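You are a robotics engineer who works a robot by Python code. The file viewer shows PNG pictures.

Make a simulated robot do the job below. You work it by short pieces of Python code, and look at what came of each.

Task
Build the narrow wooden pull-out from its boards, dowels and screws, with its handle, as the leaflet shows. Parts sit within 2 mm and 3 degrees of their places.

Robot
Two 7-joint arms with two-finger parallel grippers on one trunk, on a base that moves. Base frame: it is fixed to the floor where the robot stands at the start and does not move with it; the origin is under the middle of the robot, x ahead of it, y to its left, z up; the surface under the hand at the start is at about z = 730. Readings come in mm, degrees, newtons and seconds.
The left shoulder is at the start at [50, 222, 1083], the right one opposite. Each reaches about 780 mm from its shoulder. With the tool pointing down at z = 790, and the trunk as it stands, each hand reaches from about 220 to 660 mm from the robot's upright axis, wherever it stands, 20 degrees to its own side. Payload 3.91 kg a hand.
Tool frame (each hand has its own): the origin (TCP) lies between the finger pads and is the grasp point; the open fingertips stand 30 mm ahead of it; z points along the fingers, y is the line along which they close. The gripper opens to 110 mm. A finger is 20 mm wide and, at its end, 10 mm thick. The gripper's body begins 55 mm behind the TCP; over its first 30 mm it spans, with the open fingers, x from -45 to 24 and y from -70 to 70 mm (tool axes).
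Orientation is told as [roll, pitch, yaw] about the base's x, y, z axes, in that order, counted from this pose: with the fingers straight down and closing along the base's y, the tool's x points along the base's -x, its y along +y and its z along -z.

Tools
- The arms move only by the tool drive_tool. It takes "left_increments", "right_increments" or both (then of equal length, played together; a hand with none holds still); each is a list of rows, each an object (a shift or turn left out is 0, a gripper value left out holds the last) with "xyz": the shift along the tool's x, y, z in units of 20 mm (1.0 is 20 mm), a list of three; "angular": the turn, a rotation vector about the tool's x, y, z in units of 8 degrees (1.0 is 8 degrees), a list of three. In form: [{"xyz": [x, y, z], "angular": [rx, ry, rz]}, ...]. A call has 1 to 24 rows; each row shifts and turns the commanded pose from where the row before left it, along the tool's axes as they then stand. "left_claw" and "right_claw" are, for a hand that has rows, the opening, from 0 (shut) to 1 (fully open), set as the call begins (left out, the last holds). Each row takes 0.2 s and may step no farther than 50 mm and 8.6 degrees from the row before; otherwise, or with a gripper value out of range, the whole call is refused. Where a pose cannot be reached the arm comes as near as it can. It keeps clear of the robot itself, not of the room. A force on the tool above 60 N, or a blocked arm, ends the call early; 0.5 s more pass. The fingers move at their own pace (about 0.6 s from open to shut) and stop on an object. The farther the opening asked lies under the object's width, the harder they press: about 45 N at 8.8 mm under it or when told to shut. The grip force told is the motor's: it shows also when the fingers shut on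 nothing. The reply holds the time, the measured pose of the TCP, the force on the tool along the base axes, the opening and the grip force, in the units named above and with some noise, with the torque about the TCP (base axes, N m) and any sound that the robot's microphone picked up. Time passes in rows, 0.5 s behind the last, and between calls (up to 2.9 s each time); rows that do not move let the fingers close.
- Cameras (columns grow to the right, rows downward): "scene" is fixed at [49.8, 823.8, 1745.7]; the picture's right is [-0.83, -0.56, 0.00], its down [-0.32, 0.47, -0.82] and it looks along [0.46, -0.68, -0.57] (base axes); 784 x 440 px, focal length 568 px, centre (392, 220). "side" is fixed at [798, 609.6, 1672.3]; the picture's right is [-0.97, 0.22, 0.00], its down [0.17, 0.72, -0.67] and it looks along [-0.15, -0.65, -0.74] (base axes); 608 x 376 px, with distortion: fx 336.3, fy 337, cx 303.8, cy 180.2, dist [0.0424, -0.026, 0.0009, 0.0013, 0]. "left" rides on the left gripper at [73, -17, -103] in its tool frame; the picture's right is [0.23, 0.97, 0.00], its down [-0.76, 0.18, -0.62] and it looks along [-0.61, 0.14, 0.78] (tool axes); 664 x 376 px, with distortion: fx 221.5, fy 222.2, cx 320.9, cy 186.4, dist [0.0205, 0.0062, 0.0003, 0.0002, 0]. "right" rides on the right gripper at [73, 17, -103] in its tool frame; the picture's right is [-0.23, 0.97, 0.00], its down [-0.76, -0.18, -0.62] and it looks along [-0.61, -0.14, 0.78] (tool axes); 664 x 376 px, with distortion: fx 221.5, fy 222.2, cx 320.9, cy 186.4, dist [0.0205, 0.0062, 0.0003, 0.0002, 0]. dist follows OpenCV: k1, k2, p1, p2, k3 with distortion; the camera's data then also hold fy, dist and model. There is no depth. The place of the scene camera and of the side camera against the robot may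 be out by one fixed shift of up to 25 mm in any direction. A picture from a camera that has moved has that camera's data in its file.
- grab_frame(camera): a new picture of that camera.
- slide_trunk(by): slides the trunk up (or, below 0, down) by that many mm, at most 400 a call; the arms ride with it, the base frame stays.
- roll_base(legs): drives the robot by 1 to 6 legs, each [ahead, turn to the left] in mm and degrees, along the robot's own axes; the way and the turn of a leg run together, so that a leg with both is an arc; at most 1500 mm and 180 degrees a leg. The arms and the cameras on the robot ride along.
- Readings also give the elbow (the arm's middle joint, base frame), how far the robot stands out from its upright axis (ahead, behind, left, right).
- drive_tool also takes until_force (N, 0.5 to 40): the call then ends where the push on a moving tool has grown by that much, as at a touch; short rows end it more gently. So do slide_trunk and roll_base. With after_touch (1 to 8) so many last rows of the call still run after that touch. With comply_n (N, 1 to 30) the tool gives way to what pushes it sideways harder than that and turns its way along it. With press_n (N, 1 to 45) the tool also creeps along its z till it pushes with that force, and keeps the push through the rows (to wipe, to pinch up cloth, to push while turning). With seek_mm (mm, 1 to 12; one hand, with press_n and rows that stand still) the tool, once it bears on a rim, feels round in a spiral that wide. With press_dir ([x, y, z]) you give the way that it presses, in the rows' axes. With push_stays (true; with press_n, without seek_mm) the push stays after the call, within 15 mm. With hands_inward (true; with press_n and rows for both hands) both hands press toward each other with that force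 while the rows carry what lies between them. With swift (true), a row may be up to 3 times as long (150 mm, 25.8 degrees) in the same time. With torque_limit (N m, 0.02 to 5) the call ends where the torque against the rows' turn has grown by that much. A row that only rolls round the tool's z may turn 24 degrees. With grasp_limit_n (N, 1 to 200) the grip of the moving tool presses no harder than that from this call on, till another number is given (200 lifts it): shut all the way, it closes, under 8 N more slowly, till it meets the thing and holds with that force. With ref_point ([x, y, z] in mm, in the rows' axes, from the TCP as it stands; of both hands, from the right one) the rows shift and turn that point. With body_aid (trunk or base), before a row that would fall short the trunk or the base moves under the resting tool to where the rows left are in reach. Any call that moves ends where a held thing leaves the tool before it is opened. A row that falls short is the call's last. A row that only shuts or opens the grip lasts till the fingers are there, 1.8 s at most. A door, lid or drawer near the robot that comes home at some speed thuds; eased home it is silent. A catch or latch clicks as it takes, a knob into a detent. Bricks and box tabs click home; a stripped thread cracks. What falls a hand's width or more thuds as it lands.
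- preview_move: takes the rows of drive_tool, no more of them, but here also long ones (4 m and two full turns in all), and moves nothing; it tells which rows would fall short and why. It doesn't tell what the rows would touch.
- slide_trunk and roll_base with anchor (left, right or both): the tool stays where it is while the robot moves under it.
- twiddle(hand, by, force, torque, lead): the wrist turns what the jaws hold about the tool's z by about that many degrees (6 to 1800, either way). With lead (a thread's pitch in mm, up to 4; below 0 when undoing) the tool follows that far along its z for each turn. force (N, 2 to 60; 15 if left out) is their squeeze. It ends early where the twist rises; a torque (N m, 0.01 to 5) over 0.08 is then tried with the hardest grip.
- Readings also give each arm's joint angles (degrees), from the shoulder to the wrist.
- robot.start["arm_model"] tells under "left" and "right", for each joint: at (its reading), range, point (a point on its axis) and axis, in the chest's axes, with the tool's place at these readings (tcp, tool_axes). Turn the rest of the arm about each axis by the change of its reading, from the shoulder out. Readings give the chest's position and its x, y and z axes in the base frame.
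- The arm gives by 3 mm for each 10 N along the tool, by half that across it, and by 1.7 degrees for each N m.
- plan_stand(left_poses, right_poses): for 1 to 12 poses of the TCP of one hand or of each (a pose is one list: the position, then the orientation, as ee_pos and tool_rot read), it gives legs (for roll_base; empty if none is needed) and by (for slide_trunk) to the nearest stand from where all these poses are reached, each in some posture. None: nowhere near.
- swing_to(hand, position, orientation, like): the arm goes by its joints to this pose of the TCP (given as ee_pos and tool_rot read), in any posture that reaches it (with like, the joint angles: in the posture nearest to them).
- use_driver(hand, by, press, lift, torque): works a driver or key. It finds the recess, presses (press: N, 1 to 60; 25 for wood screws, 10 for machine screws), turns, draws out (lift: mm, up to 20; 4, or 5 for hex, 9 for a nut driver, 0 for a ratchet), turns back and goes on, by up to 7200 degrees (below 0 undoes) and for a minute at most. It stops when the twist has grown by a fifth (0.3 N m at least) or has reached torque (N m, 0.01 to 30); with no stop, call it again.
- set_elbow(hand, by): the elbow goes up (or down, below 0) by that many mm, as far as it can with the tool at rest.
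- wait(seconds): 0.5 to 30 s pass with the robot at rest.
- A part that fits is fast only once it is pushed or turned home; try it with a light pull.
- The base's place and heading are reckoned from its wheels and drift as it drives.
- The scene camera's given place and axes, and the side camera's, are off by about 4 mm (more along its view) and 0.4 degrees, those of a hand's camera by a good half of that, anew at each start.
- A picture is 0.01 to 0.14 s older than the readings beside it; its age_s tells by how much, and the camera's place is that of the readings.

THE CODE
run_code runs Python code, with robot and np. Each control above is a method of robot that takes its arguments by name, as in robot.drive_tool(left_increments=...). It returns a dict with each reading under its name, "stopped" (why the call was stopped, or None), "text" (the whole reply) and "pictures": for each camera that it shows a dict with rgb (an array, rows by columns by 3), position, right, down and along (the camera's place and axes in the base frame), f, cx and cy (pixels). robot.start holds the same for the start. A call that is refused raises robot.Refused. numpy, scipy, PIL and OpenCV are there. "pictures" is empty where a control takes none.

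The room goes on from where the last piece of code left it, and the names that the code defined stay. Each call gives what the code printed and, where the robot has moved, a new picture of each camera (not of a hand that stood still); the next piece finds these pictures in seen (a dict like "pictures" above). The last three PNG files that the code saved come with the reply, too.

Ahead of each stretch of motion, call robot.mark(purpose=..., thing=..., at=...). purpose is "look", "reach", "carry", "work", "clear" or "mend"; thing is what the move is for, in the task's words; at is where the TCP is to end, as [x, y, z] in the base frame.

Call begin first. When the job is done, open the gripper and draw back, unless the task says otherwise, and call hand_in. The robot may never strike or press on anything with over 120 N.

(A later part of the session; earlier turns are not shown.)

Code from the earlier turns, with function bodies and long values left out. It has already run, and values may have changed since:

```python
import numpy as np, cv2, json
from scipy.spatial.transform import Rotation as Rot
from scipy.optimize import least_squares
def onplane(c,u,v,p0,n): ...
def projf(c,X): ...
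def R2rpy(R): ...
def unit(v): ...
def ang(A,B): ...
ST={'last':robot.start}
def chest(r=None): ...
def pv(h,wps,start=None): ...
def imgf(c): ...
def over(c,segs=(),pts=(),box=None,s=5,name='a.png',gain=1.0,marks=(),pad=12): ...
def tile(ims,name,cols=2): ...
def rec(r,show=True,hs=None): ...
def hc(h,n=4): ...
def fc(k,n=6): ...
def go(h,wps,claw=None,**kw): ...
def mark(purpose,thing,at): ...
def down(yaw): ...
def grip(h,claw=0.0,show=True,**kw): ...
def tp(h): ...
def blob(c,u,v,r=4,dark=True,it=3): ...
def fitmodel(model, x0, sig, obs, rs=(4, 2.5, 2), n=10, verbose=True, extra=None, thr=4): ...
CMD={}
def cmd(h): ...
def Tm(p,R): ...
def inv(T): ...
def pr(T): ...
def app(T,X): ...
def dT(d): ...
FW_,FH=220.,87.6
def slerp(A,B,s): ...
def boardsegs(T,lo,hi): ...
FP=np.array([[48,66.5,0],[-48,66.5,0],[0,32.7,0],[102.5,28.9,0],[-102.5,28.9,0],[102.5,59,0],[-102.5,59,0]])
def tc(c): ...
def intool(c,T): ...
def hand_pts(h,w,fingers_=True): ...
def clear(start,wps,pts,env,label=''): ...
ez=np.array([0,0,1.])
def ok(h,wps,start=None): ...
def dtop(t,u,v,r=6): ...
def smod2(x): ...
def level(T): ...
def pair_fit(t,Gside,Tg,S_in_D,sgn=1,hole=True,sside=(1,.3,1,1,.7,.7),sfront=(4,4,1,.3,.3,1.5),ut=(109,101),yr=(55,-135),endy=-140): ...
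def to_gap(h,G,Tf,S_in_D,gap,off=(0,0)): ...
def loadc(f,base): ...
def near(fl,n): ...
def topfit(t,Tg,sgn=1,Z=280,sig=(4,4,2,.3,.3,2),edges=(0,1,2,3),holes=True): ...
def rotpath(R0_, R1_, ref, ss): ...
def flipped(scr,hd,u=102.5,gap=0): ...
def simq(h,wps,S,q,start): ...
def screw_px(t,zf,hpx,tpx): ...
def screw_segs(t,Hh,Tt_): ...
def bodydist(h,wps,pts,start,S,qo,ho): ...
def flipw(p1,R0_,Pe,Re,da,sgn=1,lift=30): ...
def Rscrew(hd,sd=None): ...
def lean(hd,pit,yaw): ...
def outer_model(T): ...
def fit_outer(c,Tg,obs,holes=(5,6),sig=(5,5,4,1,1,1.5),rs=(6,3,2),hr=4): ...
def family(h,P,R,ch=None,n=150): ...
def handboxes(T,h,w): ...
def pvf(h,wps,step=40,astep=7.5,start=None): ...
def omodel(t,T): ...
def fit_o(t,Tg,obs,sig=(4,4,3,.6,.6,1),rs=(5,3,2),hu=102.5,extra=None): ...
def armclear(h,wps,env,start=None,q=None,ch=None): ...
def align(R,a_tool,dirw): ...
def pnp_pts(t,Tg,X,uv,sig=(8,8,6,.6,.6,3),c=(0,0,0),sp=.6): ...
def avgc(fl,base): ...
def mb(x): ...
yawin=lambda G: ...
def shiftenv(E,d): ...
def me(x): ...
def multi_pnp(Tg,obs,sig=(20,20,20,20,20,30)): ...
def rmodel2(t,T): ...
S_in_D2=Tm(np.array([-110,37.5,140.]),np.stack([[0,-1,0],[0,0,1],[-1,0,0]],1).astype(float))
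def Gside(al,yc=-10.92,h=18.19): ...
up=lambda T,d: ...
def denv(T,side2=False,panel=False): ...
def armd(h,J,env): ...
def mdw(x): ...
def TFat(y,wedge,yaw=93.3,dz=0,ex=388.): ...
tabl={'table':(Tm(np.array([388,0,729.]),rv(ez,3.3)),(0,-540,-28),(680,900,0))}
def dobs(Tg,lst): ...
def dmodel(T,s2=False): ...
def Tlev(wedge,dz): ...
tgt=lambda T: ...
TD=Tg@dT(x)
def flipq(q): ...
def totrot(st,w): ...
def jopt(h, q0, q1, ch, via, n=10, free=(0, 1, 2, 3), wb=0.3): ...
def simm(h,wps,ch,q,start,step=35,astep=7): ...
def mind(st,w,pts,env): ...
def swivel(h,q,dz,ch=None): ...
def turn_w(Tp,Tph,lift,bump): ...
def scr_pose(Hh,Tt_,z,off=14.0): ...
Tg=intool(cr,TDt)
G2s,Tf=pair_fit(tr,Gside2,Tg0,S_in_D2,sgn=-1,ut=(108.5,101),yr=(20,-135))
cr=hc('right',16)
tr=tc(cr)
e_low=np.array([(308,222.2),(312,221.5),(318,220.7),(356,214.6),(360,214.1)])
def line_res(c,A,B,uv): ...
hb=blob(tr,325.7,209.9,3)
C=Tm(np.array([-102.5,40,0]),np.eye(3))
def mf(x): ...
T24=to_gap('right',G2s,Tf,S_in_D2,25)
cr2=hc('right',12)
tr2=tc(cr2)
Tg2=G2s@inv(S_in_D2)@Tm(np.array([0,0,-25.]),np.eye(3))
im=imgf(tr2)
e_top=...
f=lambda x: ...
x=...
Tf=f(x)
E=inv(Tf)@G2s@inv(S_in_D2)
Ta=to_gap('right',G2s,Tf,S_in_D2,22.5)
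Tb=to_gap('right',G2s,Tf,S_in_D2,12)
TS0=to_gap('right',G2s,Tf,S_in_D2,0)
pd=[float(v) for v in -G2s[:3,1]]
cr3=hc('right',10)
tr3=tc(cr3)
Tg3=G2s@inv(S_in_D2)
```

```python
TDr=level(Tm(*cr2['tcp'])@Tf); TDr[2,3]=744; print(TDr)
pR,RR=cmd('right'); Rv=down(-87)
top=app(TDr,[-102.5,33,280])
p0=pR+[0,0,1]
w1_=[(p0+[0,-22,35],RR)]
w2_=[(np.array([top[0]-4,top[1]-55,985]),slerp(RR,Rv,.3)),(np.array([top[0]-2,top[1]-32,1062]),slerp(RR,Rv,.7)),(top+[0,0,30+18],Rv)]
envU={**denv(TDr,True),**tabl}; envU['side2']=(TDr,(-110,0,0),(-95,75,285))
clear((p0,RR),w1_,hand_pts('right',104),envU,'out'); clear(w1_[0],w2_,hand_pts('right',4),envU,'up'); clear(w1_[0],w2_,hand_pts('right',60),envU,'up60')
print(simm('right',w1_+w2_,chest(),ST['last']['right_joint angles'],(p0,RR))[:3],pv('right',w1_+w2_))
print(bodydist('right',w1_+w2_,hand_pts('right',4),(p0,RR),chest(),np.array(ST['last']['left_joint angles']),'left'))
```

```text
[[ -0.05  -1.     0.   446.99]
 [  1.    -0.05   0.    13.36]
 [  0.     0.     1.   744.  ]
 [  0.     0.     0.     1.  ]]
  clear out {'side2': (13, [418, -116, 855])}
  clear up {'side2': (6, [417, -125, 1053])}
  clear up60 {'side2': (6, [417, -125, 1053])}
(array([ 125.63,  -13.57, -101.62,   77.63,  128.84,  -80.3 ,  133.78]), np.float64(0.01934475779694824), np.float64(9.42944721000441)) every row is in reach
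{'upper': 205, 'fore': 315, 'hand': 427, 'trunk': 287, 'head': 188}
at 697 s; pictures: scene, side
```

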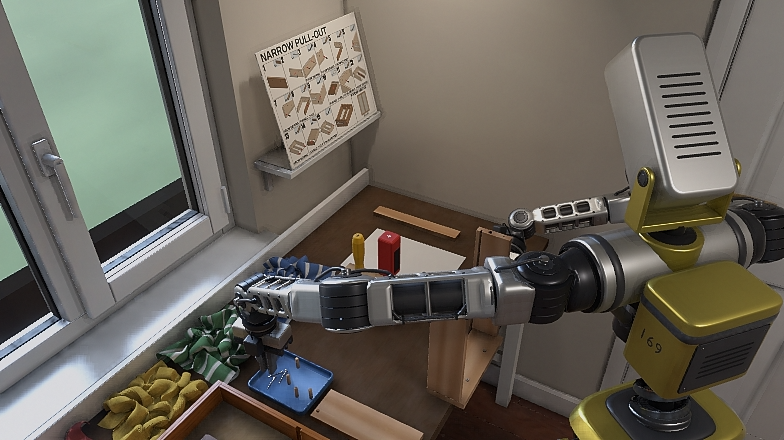

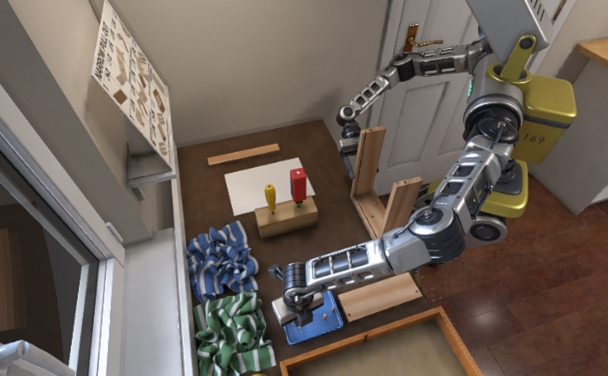

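```python
w2_=[(np.array([top[0]-4,top[1]-60,990]),slerp(RR,Rv,.3)),(np.array([top[0]-2,top[1]-42,1076]),slerp(RR,Rv,.7)),(top+[0,0,30+24],Rv)]
clear(w1_[0],w2_,hand_pts('right',4),envU,'up')
mark('clear','side 2',w1_[0][0])
rec(robot.drive_tool(right_increments=[{'xyz':[float(-v*4.2/20) for v in pd]}]*2),True,['right'])
grip('right',0.945); CMD.pop('right',None); pR,RR=cmd('right')
w1_=[(pR+[0,-26,40],RR)]
assert ok('right',w1_+w2_)
go('right',w1_,ease=False,show=False)
mark('reach','side 2',top+[0,0,35])
go('right',w2_,claw=0.03,pad=1)
cr=hc('right',8); tr=tc(cr); Tg=intool(cr,up(TDr,4))
over(tr,boardsegs(Tg,(-110,0,270),(-95,75,280)),pts=app(Tg,[[-102.5,29.05,280],[-102.5,59.1,280]]),box=[250,90,420,200],s=6,name='a.png',gain=1.3)
```

```text
clear up {'side2': (8, [418, -138, 890])}
t=697.5 stopped=None
  R p=[ 417.1 -115.3  853.4] rpy=[ -0.2  62.7 -87.3] F=[-3.0, 0.8, 7.5] T=[0.38, 0.07, 0.06] w=74.7 g=45.2 q=[68, 9, -96, 73, 138, -59, 88] el=[176, -406, 1020]
  | stops so far: 2, the hardest at 65 N
t=699.0 stopped=None
  R p=[ 417.  -115.3  853.7] rpy=[ -0.   62.8 -87.1] F=[-0.1, 0.3, 0.2] T=[-0.03, 0.02, -0.01] w=103.7 g=0.0 q=[68, 9, -96, 73, 138, -59, 88] el=[176, -406, 1020]
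  | stops so far: 2, the hardest at 65 N
t=702.2 stopped=None
  R p=[ 419.8  -88.9 1073.6] rpy=[  0.1  -1.1 -87.5] F=[0.4, 0.5, -0.4] T=[-0.01, -0.01, 0.0] w=3.6 g=0.0 q=[126, -14, -100, 78, 128, -82, 136] el=[212, -287, 1297]
  | stops so far: 2, the hardest at 65 N
  err right [-0.18 -1.92  4.36] 1.2
at 702 s; pictures: scene, right, side, a.png
```

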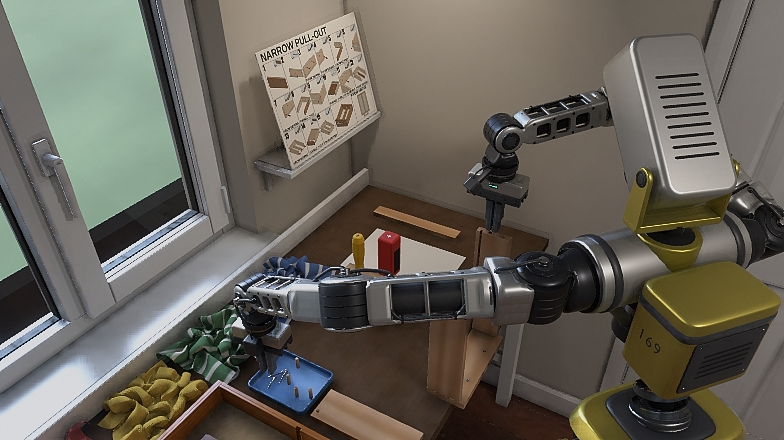

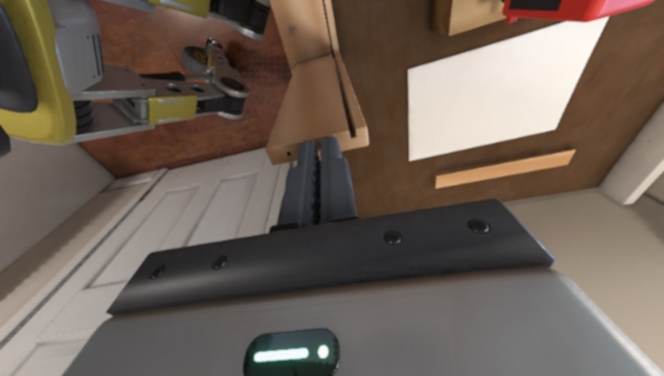

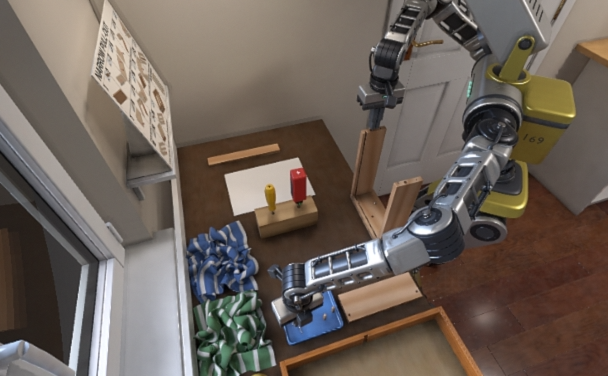

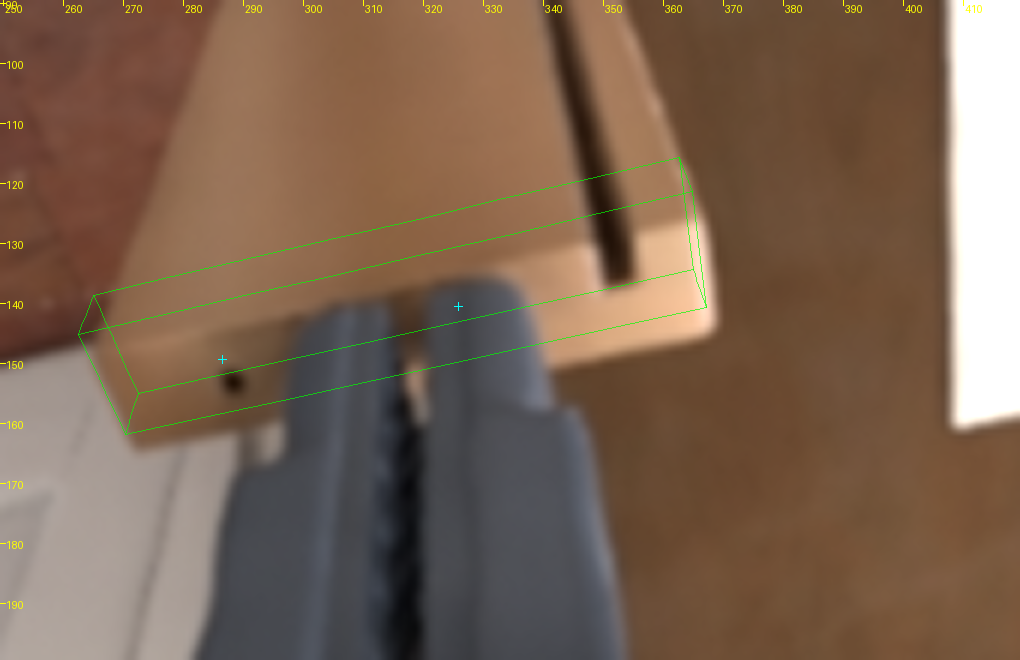

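```python
cr=hc('right',8); tr=tc(cr); print(cr['tcp'][0],R2rpy(cr['tcp'][1]))
C=Tm(np.array([-102.5,37.5,280]),np.eye(3)); Tg=intool(cr,up(TDr,4))@dT(np.array([-3,-1,0,0,0,0.])); f=lambda x:Tg@C@dT(x)@inv(C)
hb=blob(tr,288.3,153,4)
x=fitmodel(lambda x:dmodel(f(x)),np.zeros(6),(4,4,2,1,1,2),[(tr,'bw01',(.03,.2)),(tr,'bw01',(.75,.97)),(tr,'bw11',(.03,.09)),(tr,'bw11',(.2,.27)),(tr,'bw11',(.72,.95)),(tr,'bu01',(.15,.85)),(tr,'bu11',(.15,.85)),(tr,'bz10',(.1,.95)),(tr,'bz11',(.3,.95))],rs=(4,2.5,2),n=8,thr=2,extra=lambda x:(projf(tr,app(f(x),[-102.5,59.1,280]))[0]-hb)/.2)
Tt2=f(x); Tw=Tm(*cr['tcp'])@Tt2; print(Tw,R2rpy(Tw[:3,:3]),app(Tt2,[-102.5,33,280]))
over(tr,boardsegs(Tt2,(-110,0,0),(-95,75,280))+[app(Tt2,[[-95,0,-4],[60,0,-4]]),app(Tt2,[[-95,FH,-4],[60,FH,-4]])],pts=app(Tt2,[[-102.5,29.05,280],[-102.5,59.1,280],[-48,66.3,-4]]),box=[240,0,400,180],s=5,name='a.png',gain=1.3)
```

```text
[ 419.77  -88.86 1073.64] [  0.12  -1.07 -87.53]
fit [ 0.5   0.14  1.59  0.02 -0.03 -0.41] [('bw01', 8, -0.13, 0.08), ('bw01', 8, 0.29, 0.06), ('bw11', 8, -0.01, 0.05), ('bw11', 8, 0.23, 0.07), ('bw11', 8, -0.35, 0.98), ('bu01', 8, 0.04, 0.06), ('bu11', 8, 0.0, 0.06), ('bz10', 8, 0.0, 0.07), ('bz11', 8, -0.05, 0.12)]
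[[ -0.05  -1.     0.   448.61]
 [  1.    -0.05  -0.    10.83]
 [  0.     0.     1.   749.63]
 [  0.     0.     0.     1.  ]] [179.98   0.03 -87.3 ] [-3.61  0.52 44.13]
at 702 s; pictures: a.png
```

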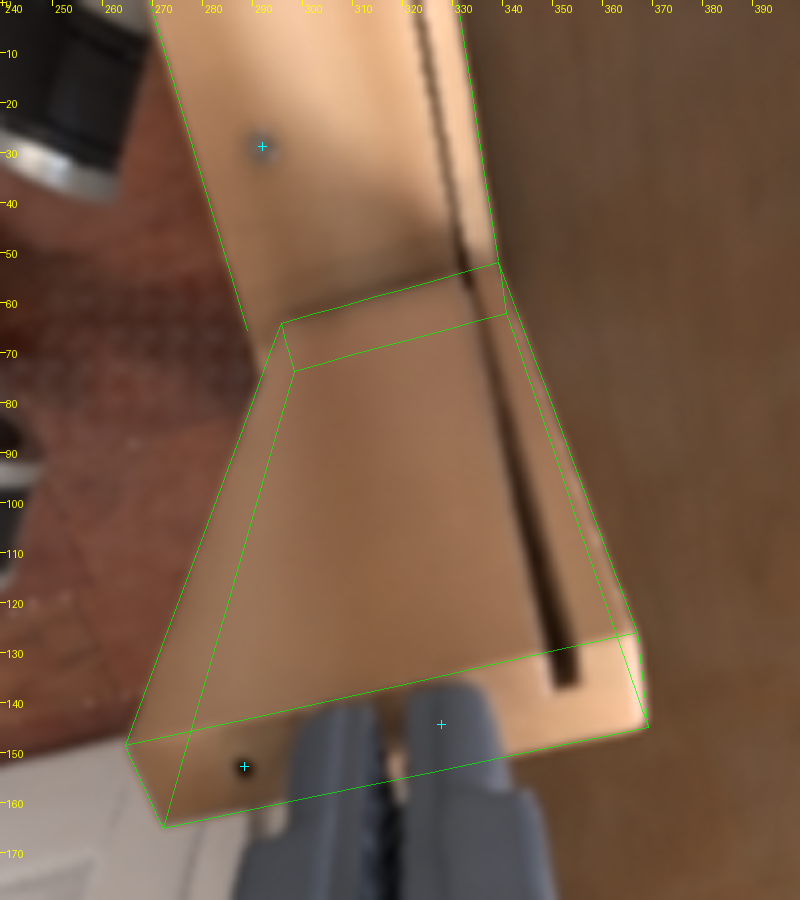

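```python
CMD['right']=cr['tcp']; topw=app(Tw,[-102.5,33,280]); Rv=down(-87.3)
mark('work','side 2',topw+[0,0,26])
go('right',[(topw+[0,0,32],Rv)],step=10,show=False)
r=rec(robot.drive_tool(right_increments=[{'xyz':[0,0,0]}]*9,press_n=45),True,['right']); CMD.pop('right',None)
print(tp('right')[0]-topw)
```

```text
t=705.0 stopped=None
  R p=[ 420.5  -91.1 1056.3] rpy=[  0.4   0.2 -87.2] F=[-2.2, -0.5, 48.6] T=[-0.08, 0.24, 0.05] w=3.5 g=1.1 q=[123, -13, -101, 80, 126, -79, 136] el=[220, -295, 1283]
  | stops so far: 2, the hardest at 65 N
[-0.13  2.13 26.73]
at 705 s; pictures: scene, right, side
```

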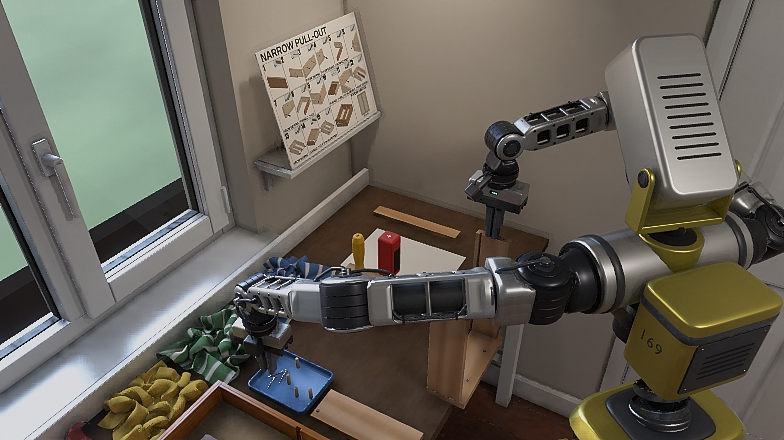

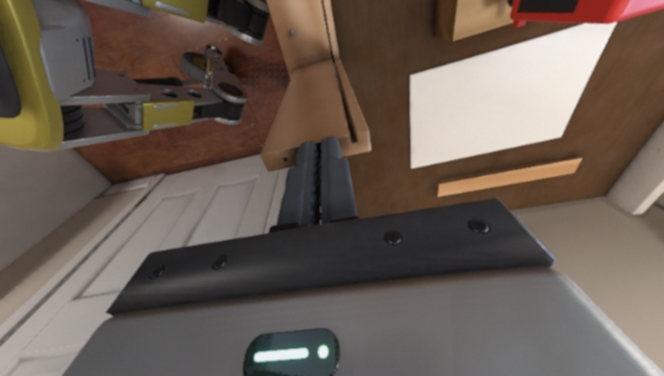

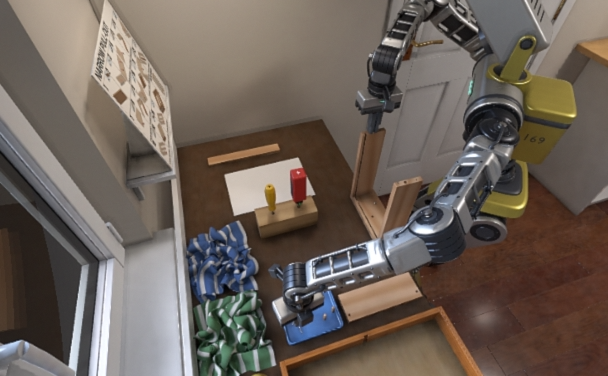

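```python
cs=fc('scene',10); cd=fc('side',10); cr=hc('right',8); tr=tc(cr)
def mU(x):
    T=TD@dT(x[:6]); E=dmodel(T); C=Tm(np.array([-102.5,29,0]),np.eye(3)); E2_=dmodel(T@C@dT(np.array([0,0,x[6],x[7],x[8],x[9]]))@inv(C))
    for k in E2_:
        if k[0]=='b': E[k]=E2_[k]
    return E
ob=[(cd,'fu00',(.05,.85)),(cd,'az00',(.2,.95)),(cd,'az11',(.6,.97)),(cd,'aw01',(.1,.9)),(cd,'aw11',(.1,.9)),(cd,'fu11',(.12,.35)),(cd,'bz00',(.1,.9)),(cd,'bz11',(.1,.9)),(cd,'bw01',(.03,.25)),(cd,'bw01',(.7,.97)),(cd,'bw11',(.6,.95)),(cd,'bu01',(.2,.8)),
    (cs,'az10',(.05,.7)),(cs,'aw10',(.1,.9)),(cs,'fw10',(.1,.9)),(cs,'bw01',(.65,.97)),(cs,'bw11',(.03,.25)),(cs,'bz00',(.7,.97)),(cs,'bz11',(.75,.97)),(cs,'fu10',(.1,.9))]
x=fitmodel(mU,np.zeros(10),(4,4,1,.3,.3,1.5,3,.3,.3,1.5),ob,rs=(2.5,2,1.5),n=10,thr=2)
a=over(cd,[list(mU(x)[k]) for c,k,t in ob if c is cd],box=[340,115,430,245],s=7,name=None,gain=1.3)
b=over(cd,[],box=[340,175,390,225],s=16,name=None,gain=1.4)
c_=over(tr,[],box=[275,20,355,100],s=11,name=None,gain=1.4); tile([a,b,c_],'a.png',3)
```

```text
fit [ 0.9  -1.16  1.04  0.16  0.03 -0.27 -0.89 -0.8  -0.2  -1.43] [('fu00', 9, -0.31, 0.17), ('az00', 9, 0.15, 0.48), ('az11', 10, -0.19, 0.32), ('aw01', 10, 0.11, 0.38), ('aw11', 10, 0.01, 0.08), ('fu11', 10, -0.18, 0.12), ('bz00', 8, -0.06, 0.23), ('bz11', 10, -0.46, 0.31), ('bw01', 10, 0.16, 0.33), ('bw01', 10, 0.12, 0.12), ('bw11', 10, -0.26, 0.4), ('bu01', 10, -0.53, 0.49), ('az10', 10, 0.0, 0.37), ('aw10', 10, -0.13, 0.63), ('fw10', 10, 0.27, 0.32), ('bw01', 5, 0.24, 0.18), ('bw11', 10, 0.07, 0.8), ('bz00', 10, 0.23, 0.17), ('bz11', 4, -0.93, 0.58), ('fu10', 8, 0.54, 0.82)]
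at 705 s; pictures: none, as the robot has not moved
```

View /workdir/runs/start0/a.png

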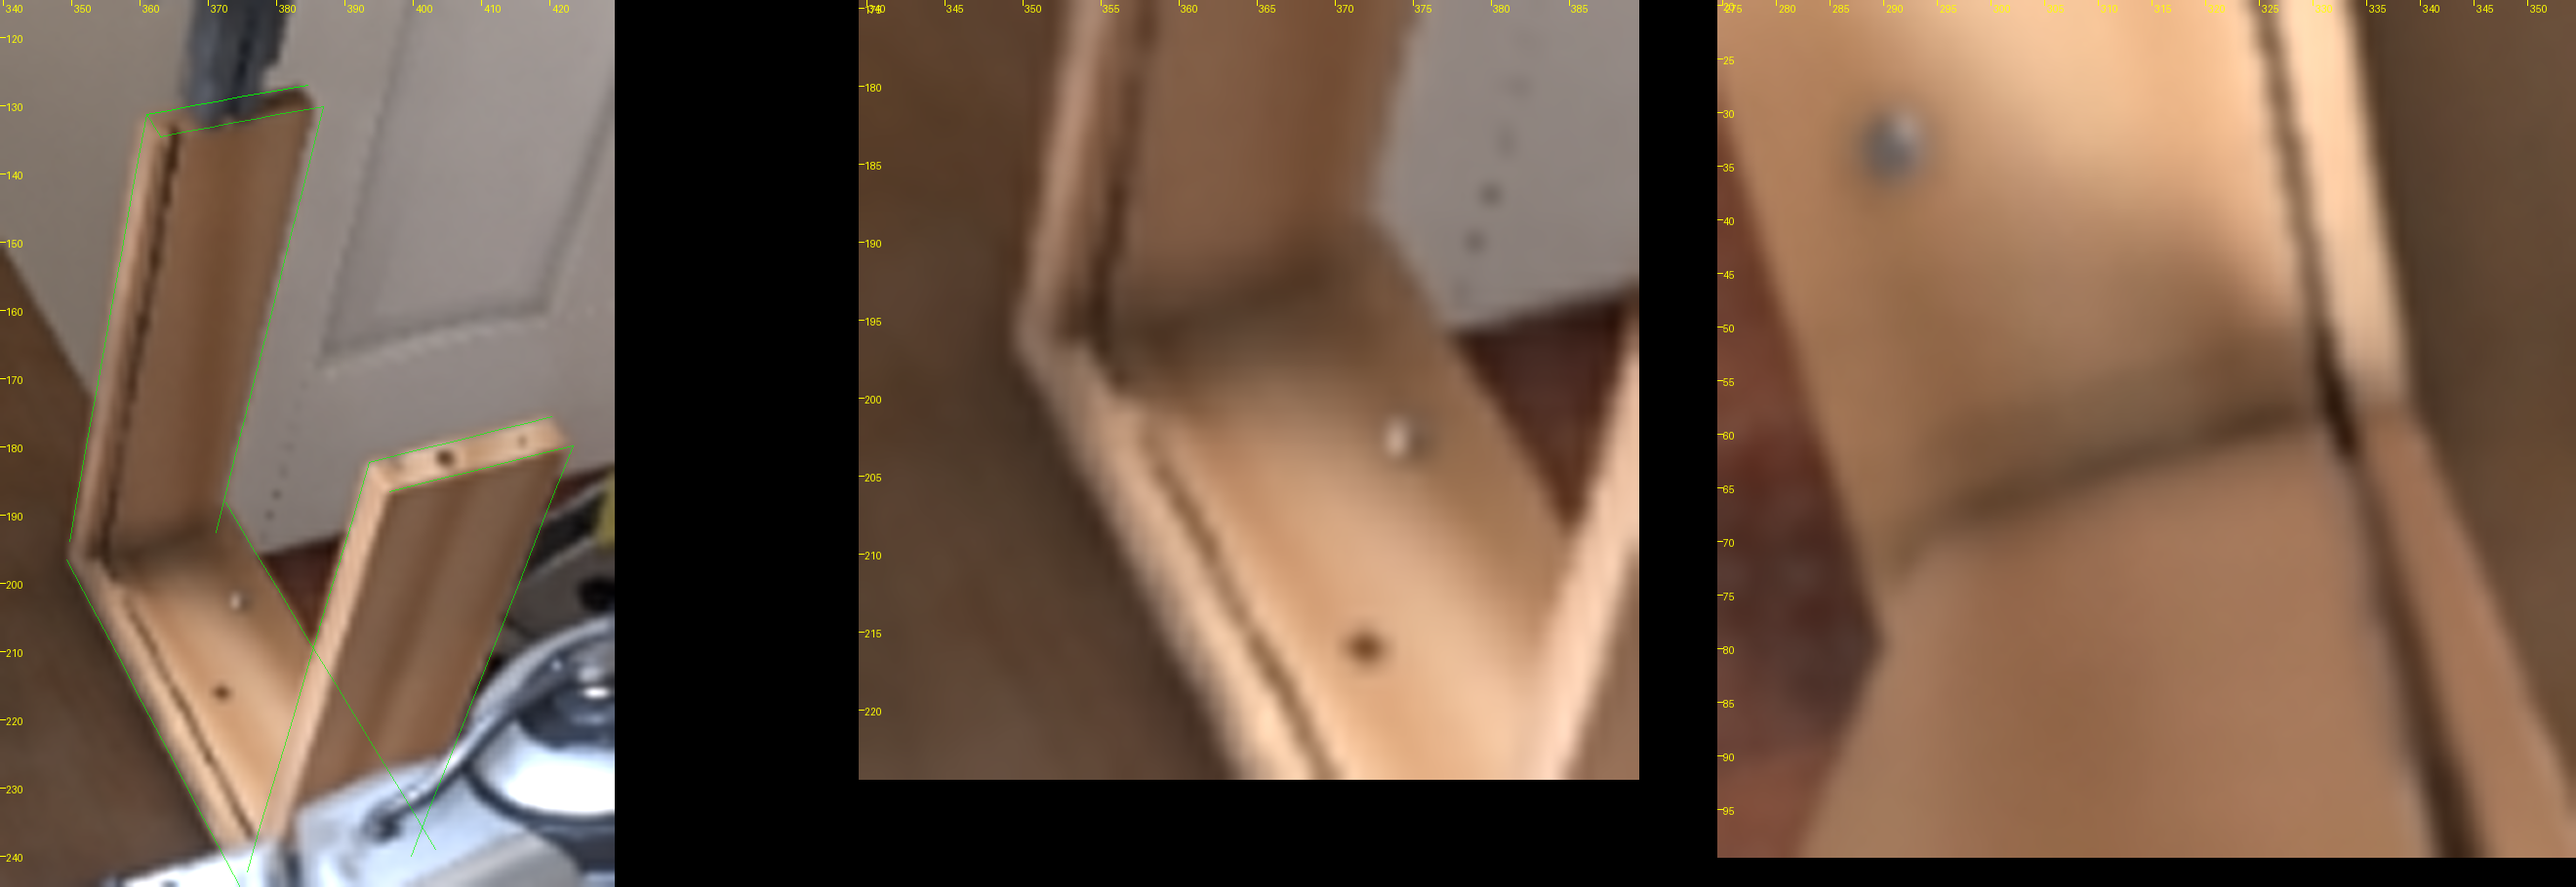

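```python
pR,RR=cmd('right')
mark('clear','side 2',pR+[0,0,45])
rec(robot.drive_tool(right_increments=[{'xyz':[0,0,-.9]},{'xyz':[0,0,-1.2]},{'xyz':[0,0,-.9]},{'xyz':[0,0,-.3]}]),True,['right']); CMD.pop('right',None)
cr=hc('right',10); tr=tc(cr); cl=hc('left',10); tl=tc(cl)
Tg=intool(cr,up(Tw,-3.5)); C=Tm(np.array([-102.5,37.5,280]),np.eye(3)); f=lambda x:Tg@C@dT(x)@inv(C)
hb=np.array([blob(tr,*projf(tr,app(Tg,[-102.5,w_,280]))[0],r_) for w_,r_ in((29.05,7),(59.1,4))])
x=fitmodel(lambda x:dmodel(f(x)),np.zeros(6),(4,4,2,1,1,2),[(tr,'bw01',(.03,.97)),(tr,'bw11',(.03,.09)),(tr,'bw11',(.2,.95)),(tr,'bu01',(.15,.85)),(tr,'bu11',(.15,.85)),(tr,'bz10',(.1,.95)),(tr,'bz11',(.3,.95))],rs=(4,2.5,2),n=10,thr=2,extra=lambda x:((projf(tr,app(f(x),[[-102.5,29.05,280],[-102.5,59.1,280]]))-hb)/.25).ravel())
Tt2=f(x); print(Tm(*cr['tcp'])@Tt2)
C0=Tm(np.array([-102.5,29,0]),np.eye(3)); g=lambda y:Tt2@C0@dT(y)@inv(C0)
y=fitmodel(lambda y:dmodel(g(y)),np.zeros(6),(.3,1.5,3,.1,.3,3),[(tr,'fu01',(.12,.55)),(tr,'fu11',(.12,.55))],rs=(3,2),n=16,thr=2); print('front vs side 2',y)
a=over(tr,boardsegs(Tt2,(-110,0,0),(-95,75,280))+[app(g(y),[[-95,0,0],[60,0,0]]),app(g(y),[[-95,FH,0],[60,FH,0]])],box=[250,0,390,160],s=5,name=None,gain=1.3)
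b=over(tl,[],box=[290,75,375,165],s=9,name=None); tile([a,b],'a.png')
```

```text
t=706.2 stopped=None
  R p=[ 420.7  -92.8 1101.6] rpy=[  0.   -0.1 -87.3] F=[-0.7, 0.3, 0.4] T=[-0.01, -0.01, 0.0] w=3.6 g=0.3 q=[126, -13, -97, 75, 128, -86, 134] el=[208, -293, 1298]
  | stops so far: 2, the hardest at 65 N
fit [ 0.33 -0.78 -2.3   0.05  0.12  0.03] [('bw01', 10, 0.05, 0.2), ('bw11', 10, -0.01, 0.04), ('bw11', 10, -0.01, 0.09), ('bu01', 10, -0.02, 0.06), ('bu11', 10, -0.1, 0.08), ('bz10', 10, 0.02, 0.11), ('bz11', 10, -0.1, 0.23)]
[[ -0.05  -1.     0.   449.08]
 [  1.    -0.05   0.    10.63]
 [ -0.     0.     1.   743.59]
 [  0.     0.     0.     1.  ]]
fit [ 0.   -0.16  1.    0.   -0.01  0.51] [('fu01', 9, 0.03, 0.06), ('fu11', 12, -0.02, 0.06)]
front vs side 2 [ 0.   -0.16  1.    0.   -0.01  0.51]
at 706 s; pictures: scene, right, side, a.png
```

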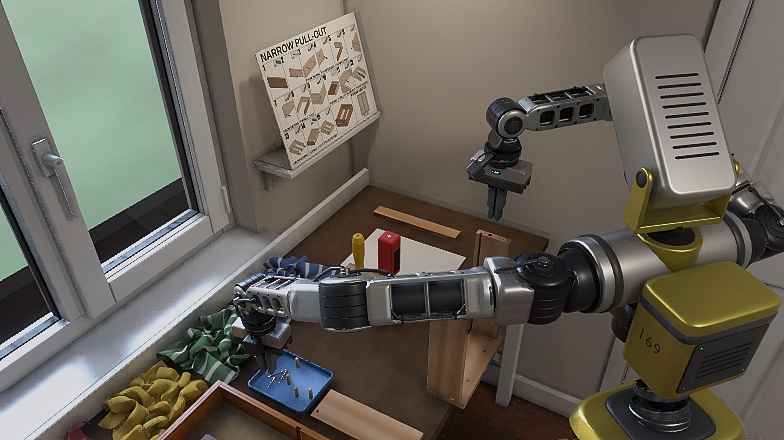

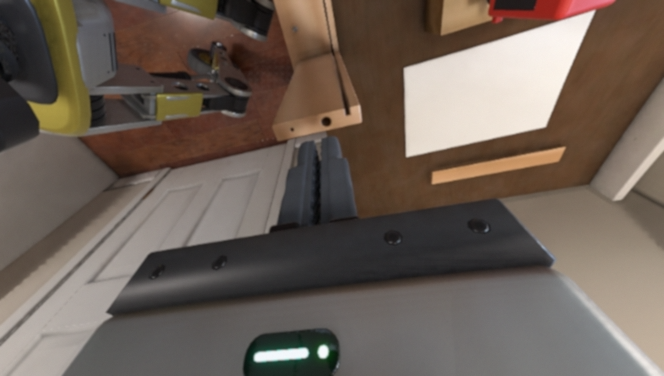

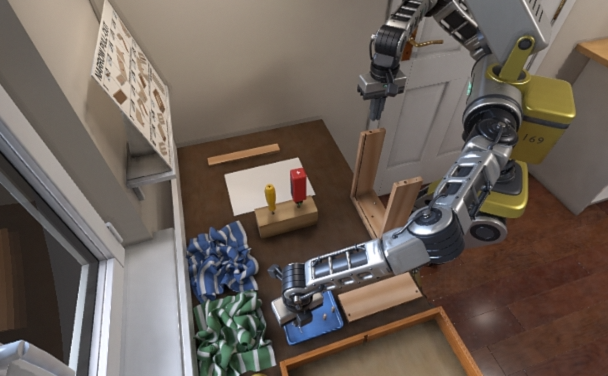

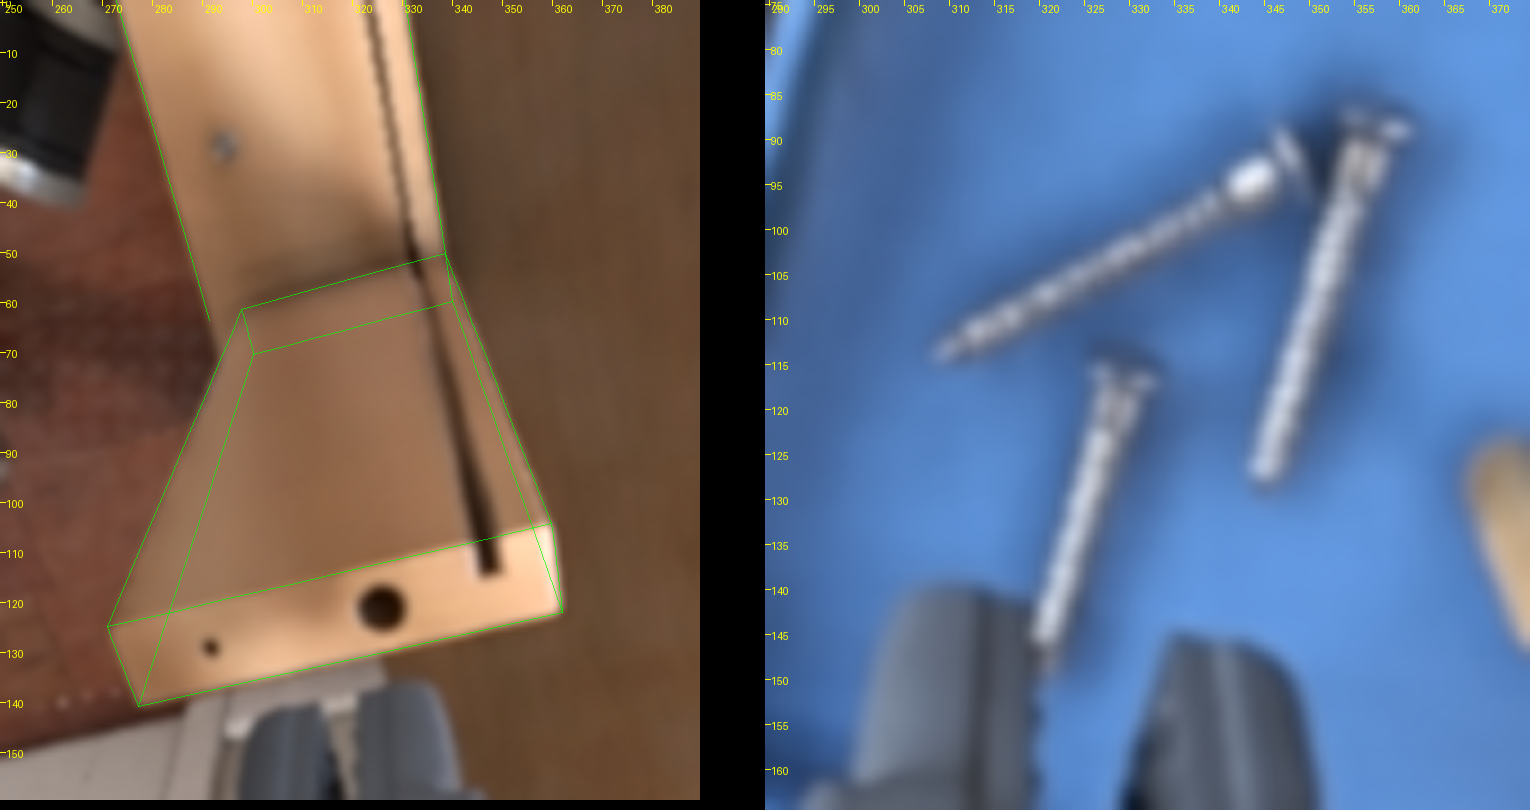

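```python
TDr=level(Tm(*cr['tcp'])@g(y)); TDr[2,3]=744
zf=cl['tcp'][0][2]-734
Hh,Tt_=screw_px(tl,zf,(329.5,116.2),(319.8,149.5)); print(Hh,Tt_,np.linalg.norm(Hh-Tt_))
for nm,hp,tpx in(('ws2',(357,88.3),(344.5,129.5)),('ws3',(348,92.7),(308,114.3))): print(nm,screw_px(tl,zf,hp,tpx))
over(tl,screw_segs(tl,Hh,Tt_),box=[300,100,355,160],s=12,name='a.png')
TL=Tm(*cl['tcp']); CMD['left']=cl['tcp']
Ps,Rs_=scr_pose(app(TL,Hh),app(TL,Tt_),765,14.2); Ps=Ps+Rs_[:,1]*-0.5; print(Ps,R2rpy(Rs_))
w=[(Ps+[0,0,14],Rs_),(Ps+[0,0,5],Rs_)]
assert ok('left',w)
mark('reach','wood screw',Ps)
go('left',w,step=16,pad=1)
cl=hc('left',8); tl=tc(cl); zf=cl['tcp'][0][2]-734
over(tl,screw_segs(tl,np.array([14.2,.5,zf-3.8]),np.array([-20.8,.5,zf-1.2])),box=[290,110,375,195],s=10,name='b.png',gain=1.4)
```

```text
[12.32  1.91 69.11] [-19.43   1.27  71.71] 31.862535161604736
ws2 (array([36.58, 16.22, 69.11]), array([ 3.3 , 17.06, 71.71]))
ws3 (array([32.25, 10.79, 69.11]), array([  9.03, -14.72,  71.71]))
[731.18 291.79 765.  ] [  0.     0.   102.33]
t=707.3 stopped=None
  L p=[729.9 292.6 770.8] rpy=[ -0.1   0.2 102.7] F=[-0.3, -0.1, -0.1] T=[0.01, 0.02, -0.03] w=8.3 g=0.0 q=[82, 76, -122, 54, 115, -57, 111] el=[486, 308, 1108]
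  | stops so far: 2, the hardest at 65 N
  err left [ 1.26 -0.82 -0.75] 0.44
at 707 s; pictures: scene, left, side, a.png, b.png
```

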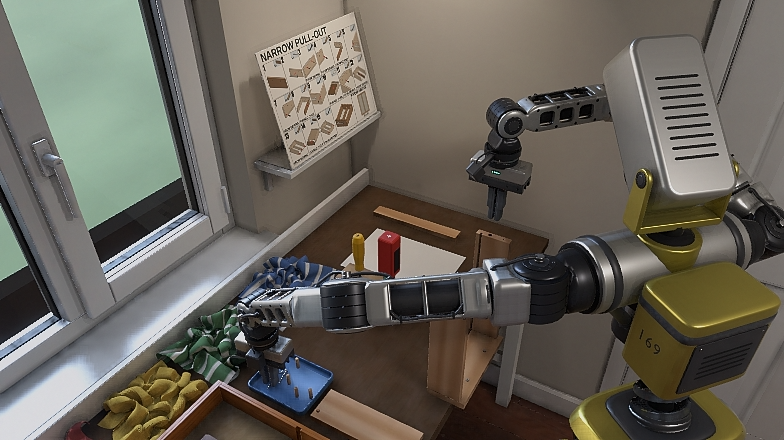

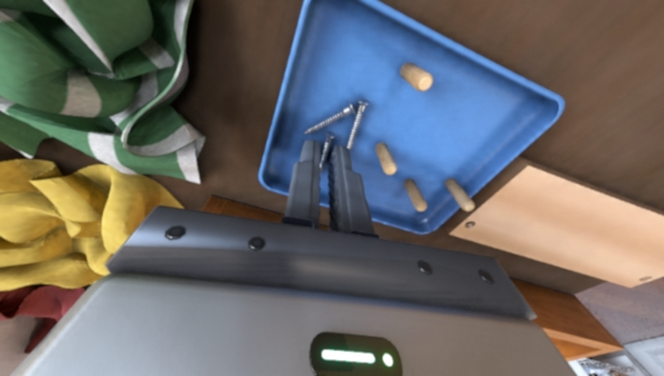

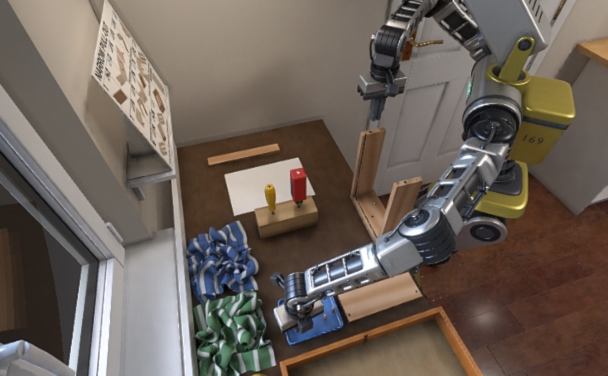

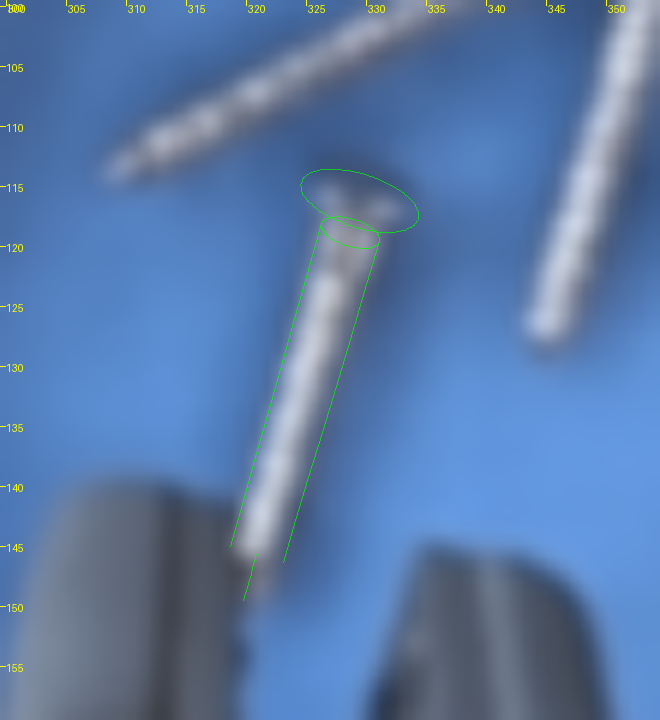

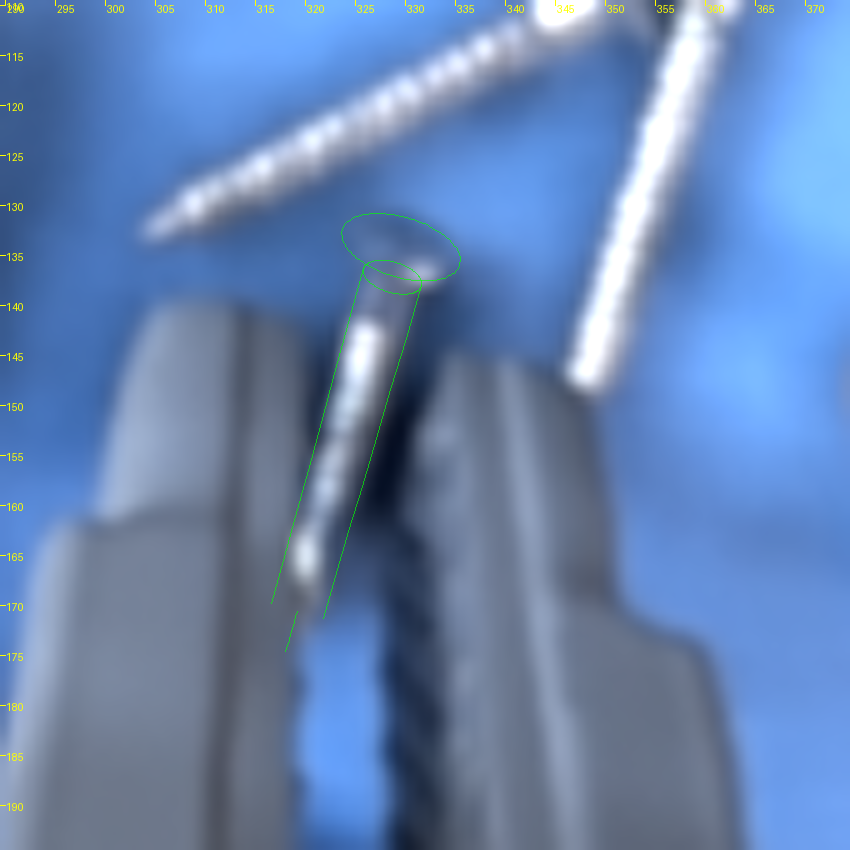

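```python
p,R_=cmd('left')
r=go('left',[(p+R_@np.array([0,-0.4,3.]),R_),(p+R_@np.array([0,-0.4,9.]),R_)],until_force=2,step=2)
cl=hc('left',4); print(cl['tcp'][0])
over(tc(cl),[],box=[290,110,375,195],s=8,name='b.png',gain=1.4)
```

```text
t=708.6 stopped=stopped in row 4 (left hand): the force on the tool changed by as much as was asked; the commanded pose now lies on the row's line, as far along as the tool got
  L p=[730.9 292.8 767.5] rpy=[ -0.2   0.1 102.6] F=[0.3, 0.8, 0.3] T=[-0.02, 0.0, -0.01] w=8.3 g=0.0 q=[81, 76, -122, 53, 115, -57, 110] el=[483, 310, 1104]
  | stops so far: 2, the hardest at 65 N | stopped in row 4 (left hand): the force on the tool changed by as much as was asked; the commanded pose now lies on the row's line, as far along as the tool got
  err left [ 0.63 -0.94 -6.52] 0.33
[730.94 292.82 767.52]
at 709 s; pictures: scene, side, b.png
```

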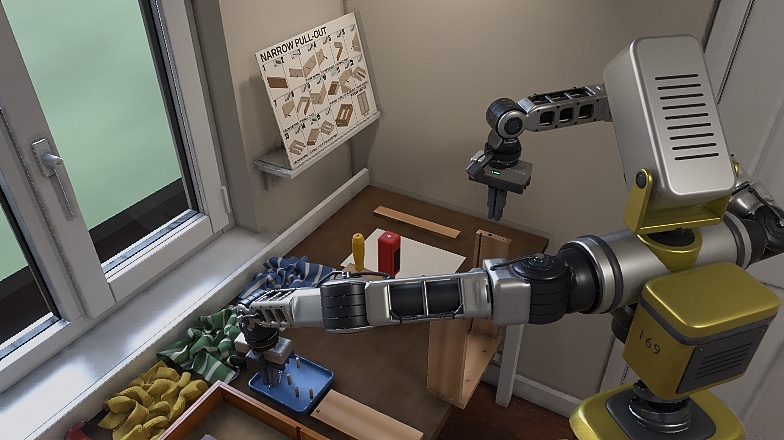

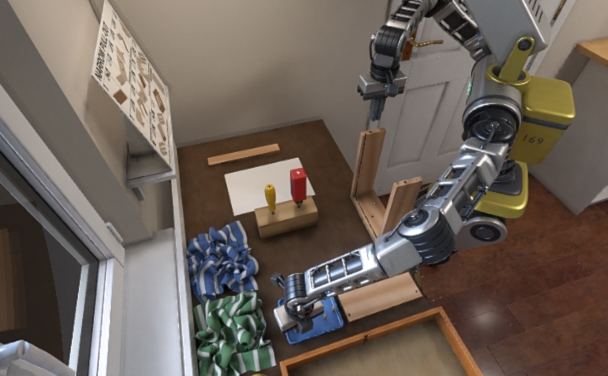

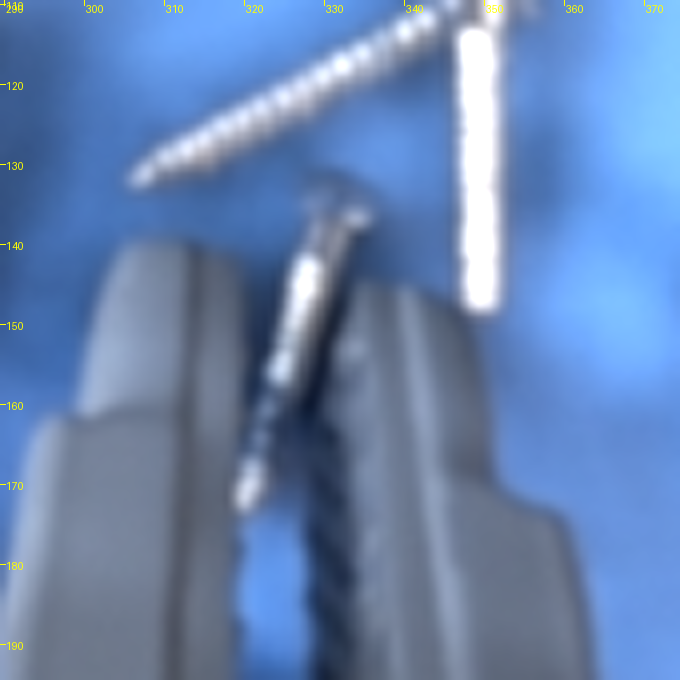

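```python
t_prev=tl; cl=hc('left',8); tl=tc(cl)
a=over(t_prev,[],box=[255,50,485,220],s=4,name=None); b=over(tl,[],box=[255,50,485,220],s=4,name=None); tile([a,b],'a.png')
p0=np.array([dtop(t_prev,*u,6) for u in((424,81),(391,170),(422,207),(468,206))]); p1=np.array([dtop(tl,*u,6) for u in p0+[2,0]]); print(p0,p1)
zt=770.8-762.8
X=np.array([onplane(t_prev,*u,[0,0,zt],ez) for u in p0])
s=least_squares(lambda d:(projf(tl,X-d)-p1).ravel(),np.zeros(3)); print('tool moved',s.x,s.fun.round(2))
```

```text
[[424.    81.  ]
 [389.68 168.09]
 [420.3  205.94]
 [467.54 205.6 ]] [[426.6   80.56]
 [393.62 168.74]
 [424.32 208.04]
 [472.07 207.33]]
tool moved [-0.92 -0.78  2.3 ] [ 1.98 -0.02 -1.06  0.54 -1.02 -0.47 -0.73 -0.08]
at 709 s; pictures: a.png
```

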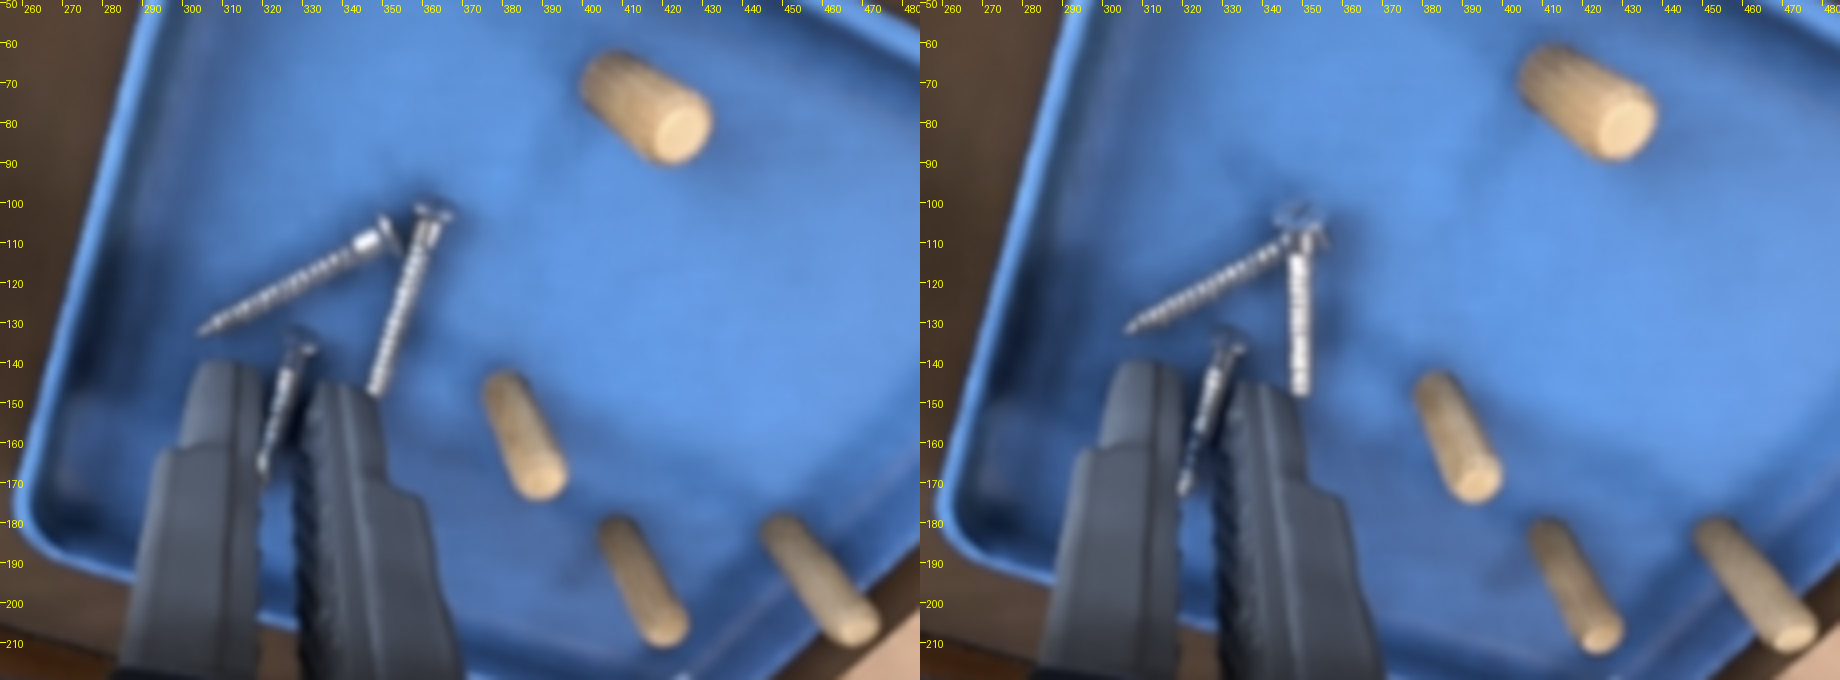

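```python
CMD['left']=cl['tcp']; p,R_=cmd('left')
mark('mend','wood screw',p+[0,0,-2])
go('left',[(p+R_@np.array([0.7,0.2,-1.2]),R_)],claw=0.046,pad=2,show=False)
p,R_=cmd('left')
r=go('left',[(p+R_@np.array([0,0,6.5]),R_)],until_force=2,step=1.5)
cl=hc('left',6); print(cl['tcp'][0]); t2=tc(cl)
over(t2,[],box=[280,85,400,195],s=8,name='b.png',gain=1.3)
p2=np.array([dtop(t2,*u,6) for u in p1[1:]]); s=least_squares(lambda d:(projf(t2,X[1:]-d)-p2).ravel(),np.zeros(3)); print('tool moved',s.x,s.fun.round(2))
```

```text
t=711.1 stopped=stopped in row 5 (left hand): the force on the tool changed by as much as was asked; the commanded pose now lies on the row's line, as far along as the tool got
  L p=[732.3 293.  764.5] rpy=[ -0.2   0.1 102.6] F=[-0.3, -0.5, -0.3] T=[0.01, 0.03, -0.03] w=4.6 g=0.0 q=[80, 75, -122, 53, 116, -56, 110] el=[486, 304, 1105]
  | stops so far: 2, the hardest at 65 N | stopped in row 5 (left hand): the force on the tool changed by as much as was asked; the commanded pose now lies on the row's line, as far along as the tool got
  err left [-1.36 -0.92 -2.28] 0.02
[732.27 293.01 764.5 ]
tool moved [-1.08 -0.43  5.04] [-0.4   0.53  0.27  0.1   0.19 -0.71]
at 711 s; pictures: scene, left, side, b.png
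```

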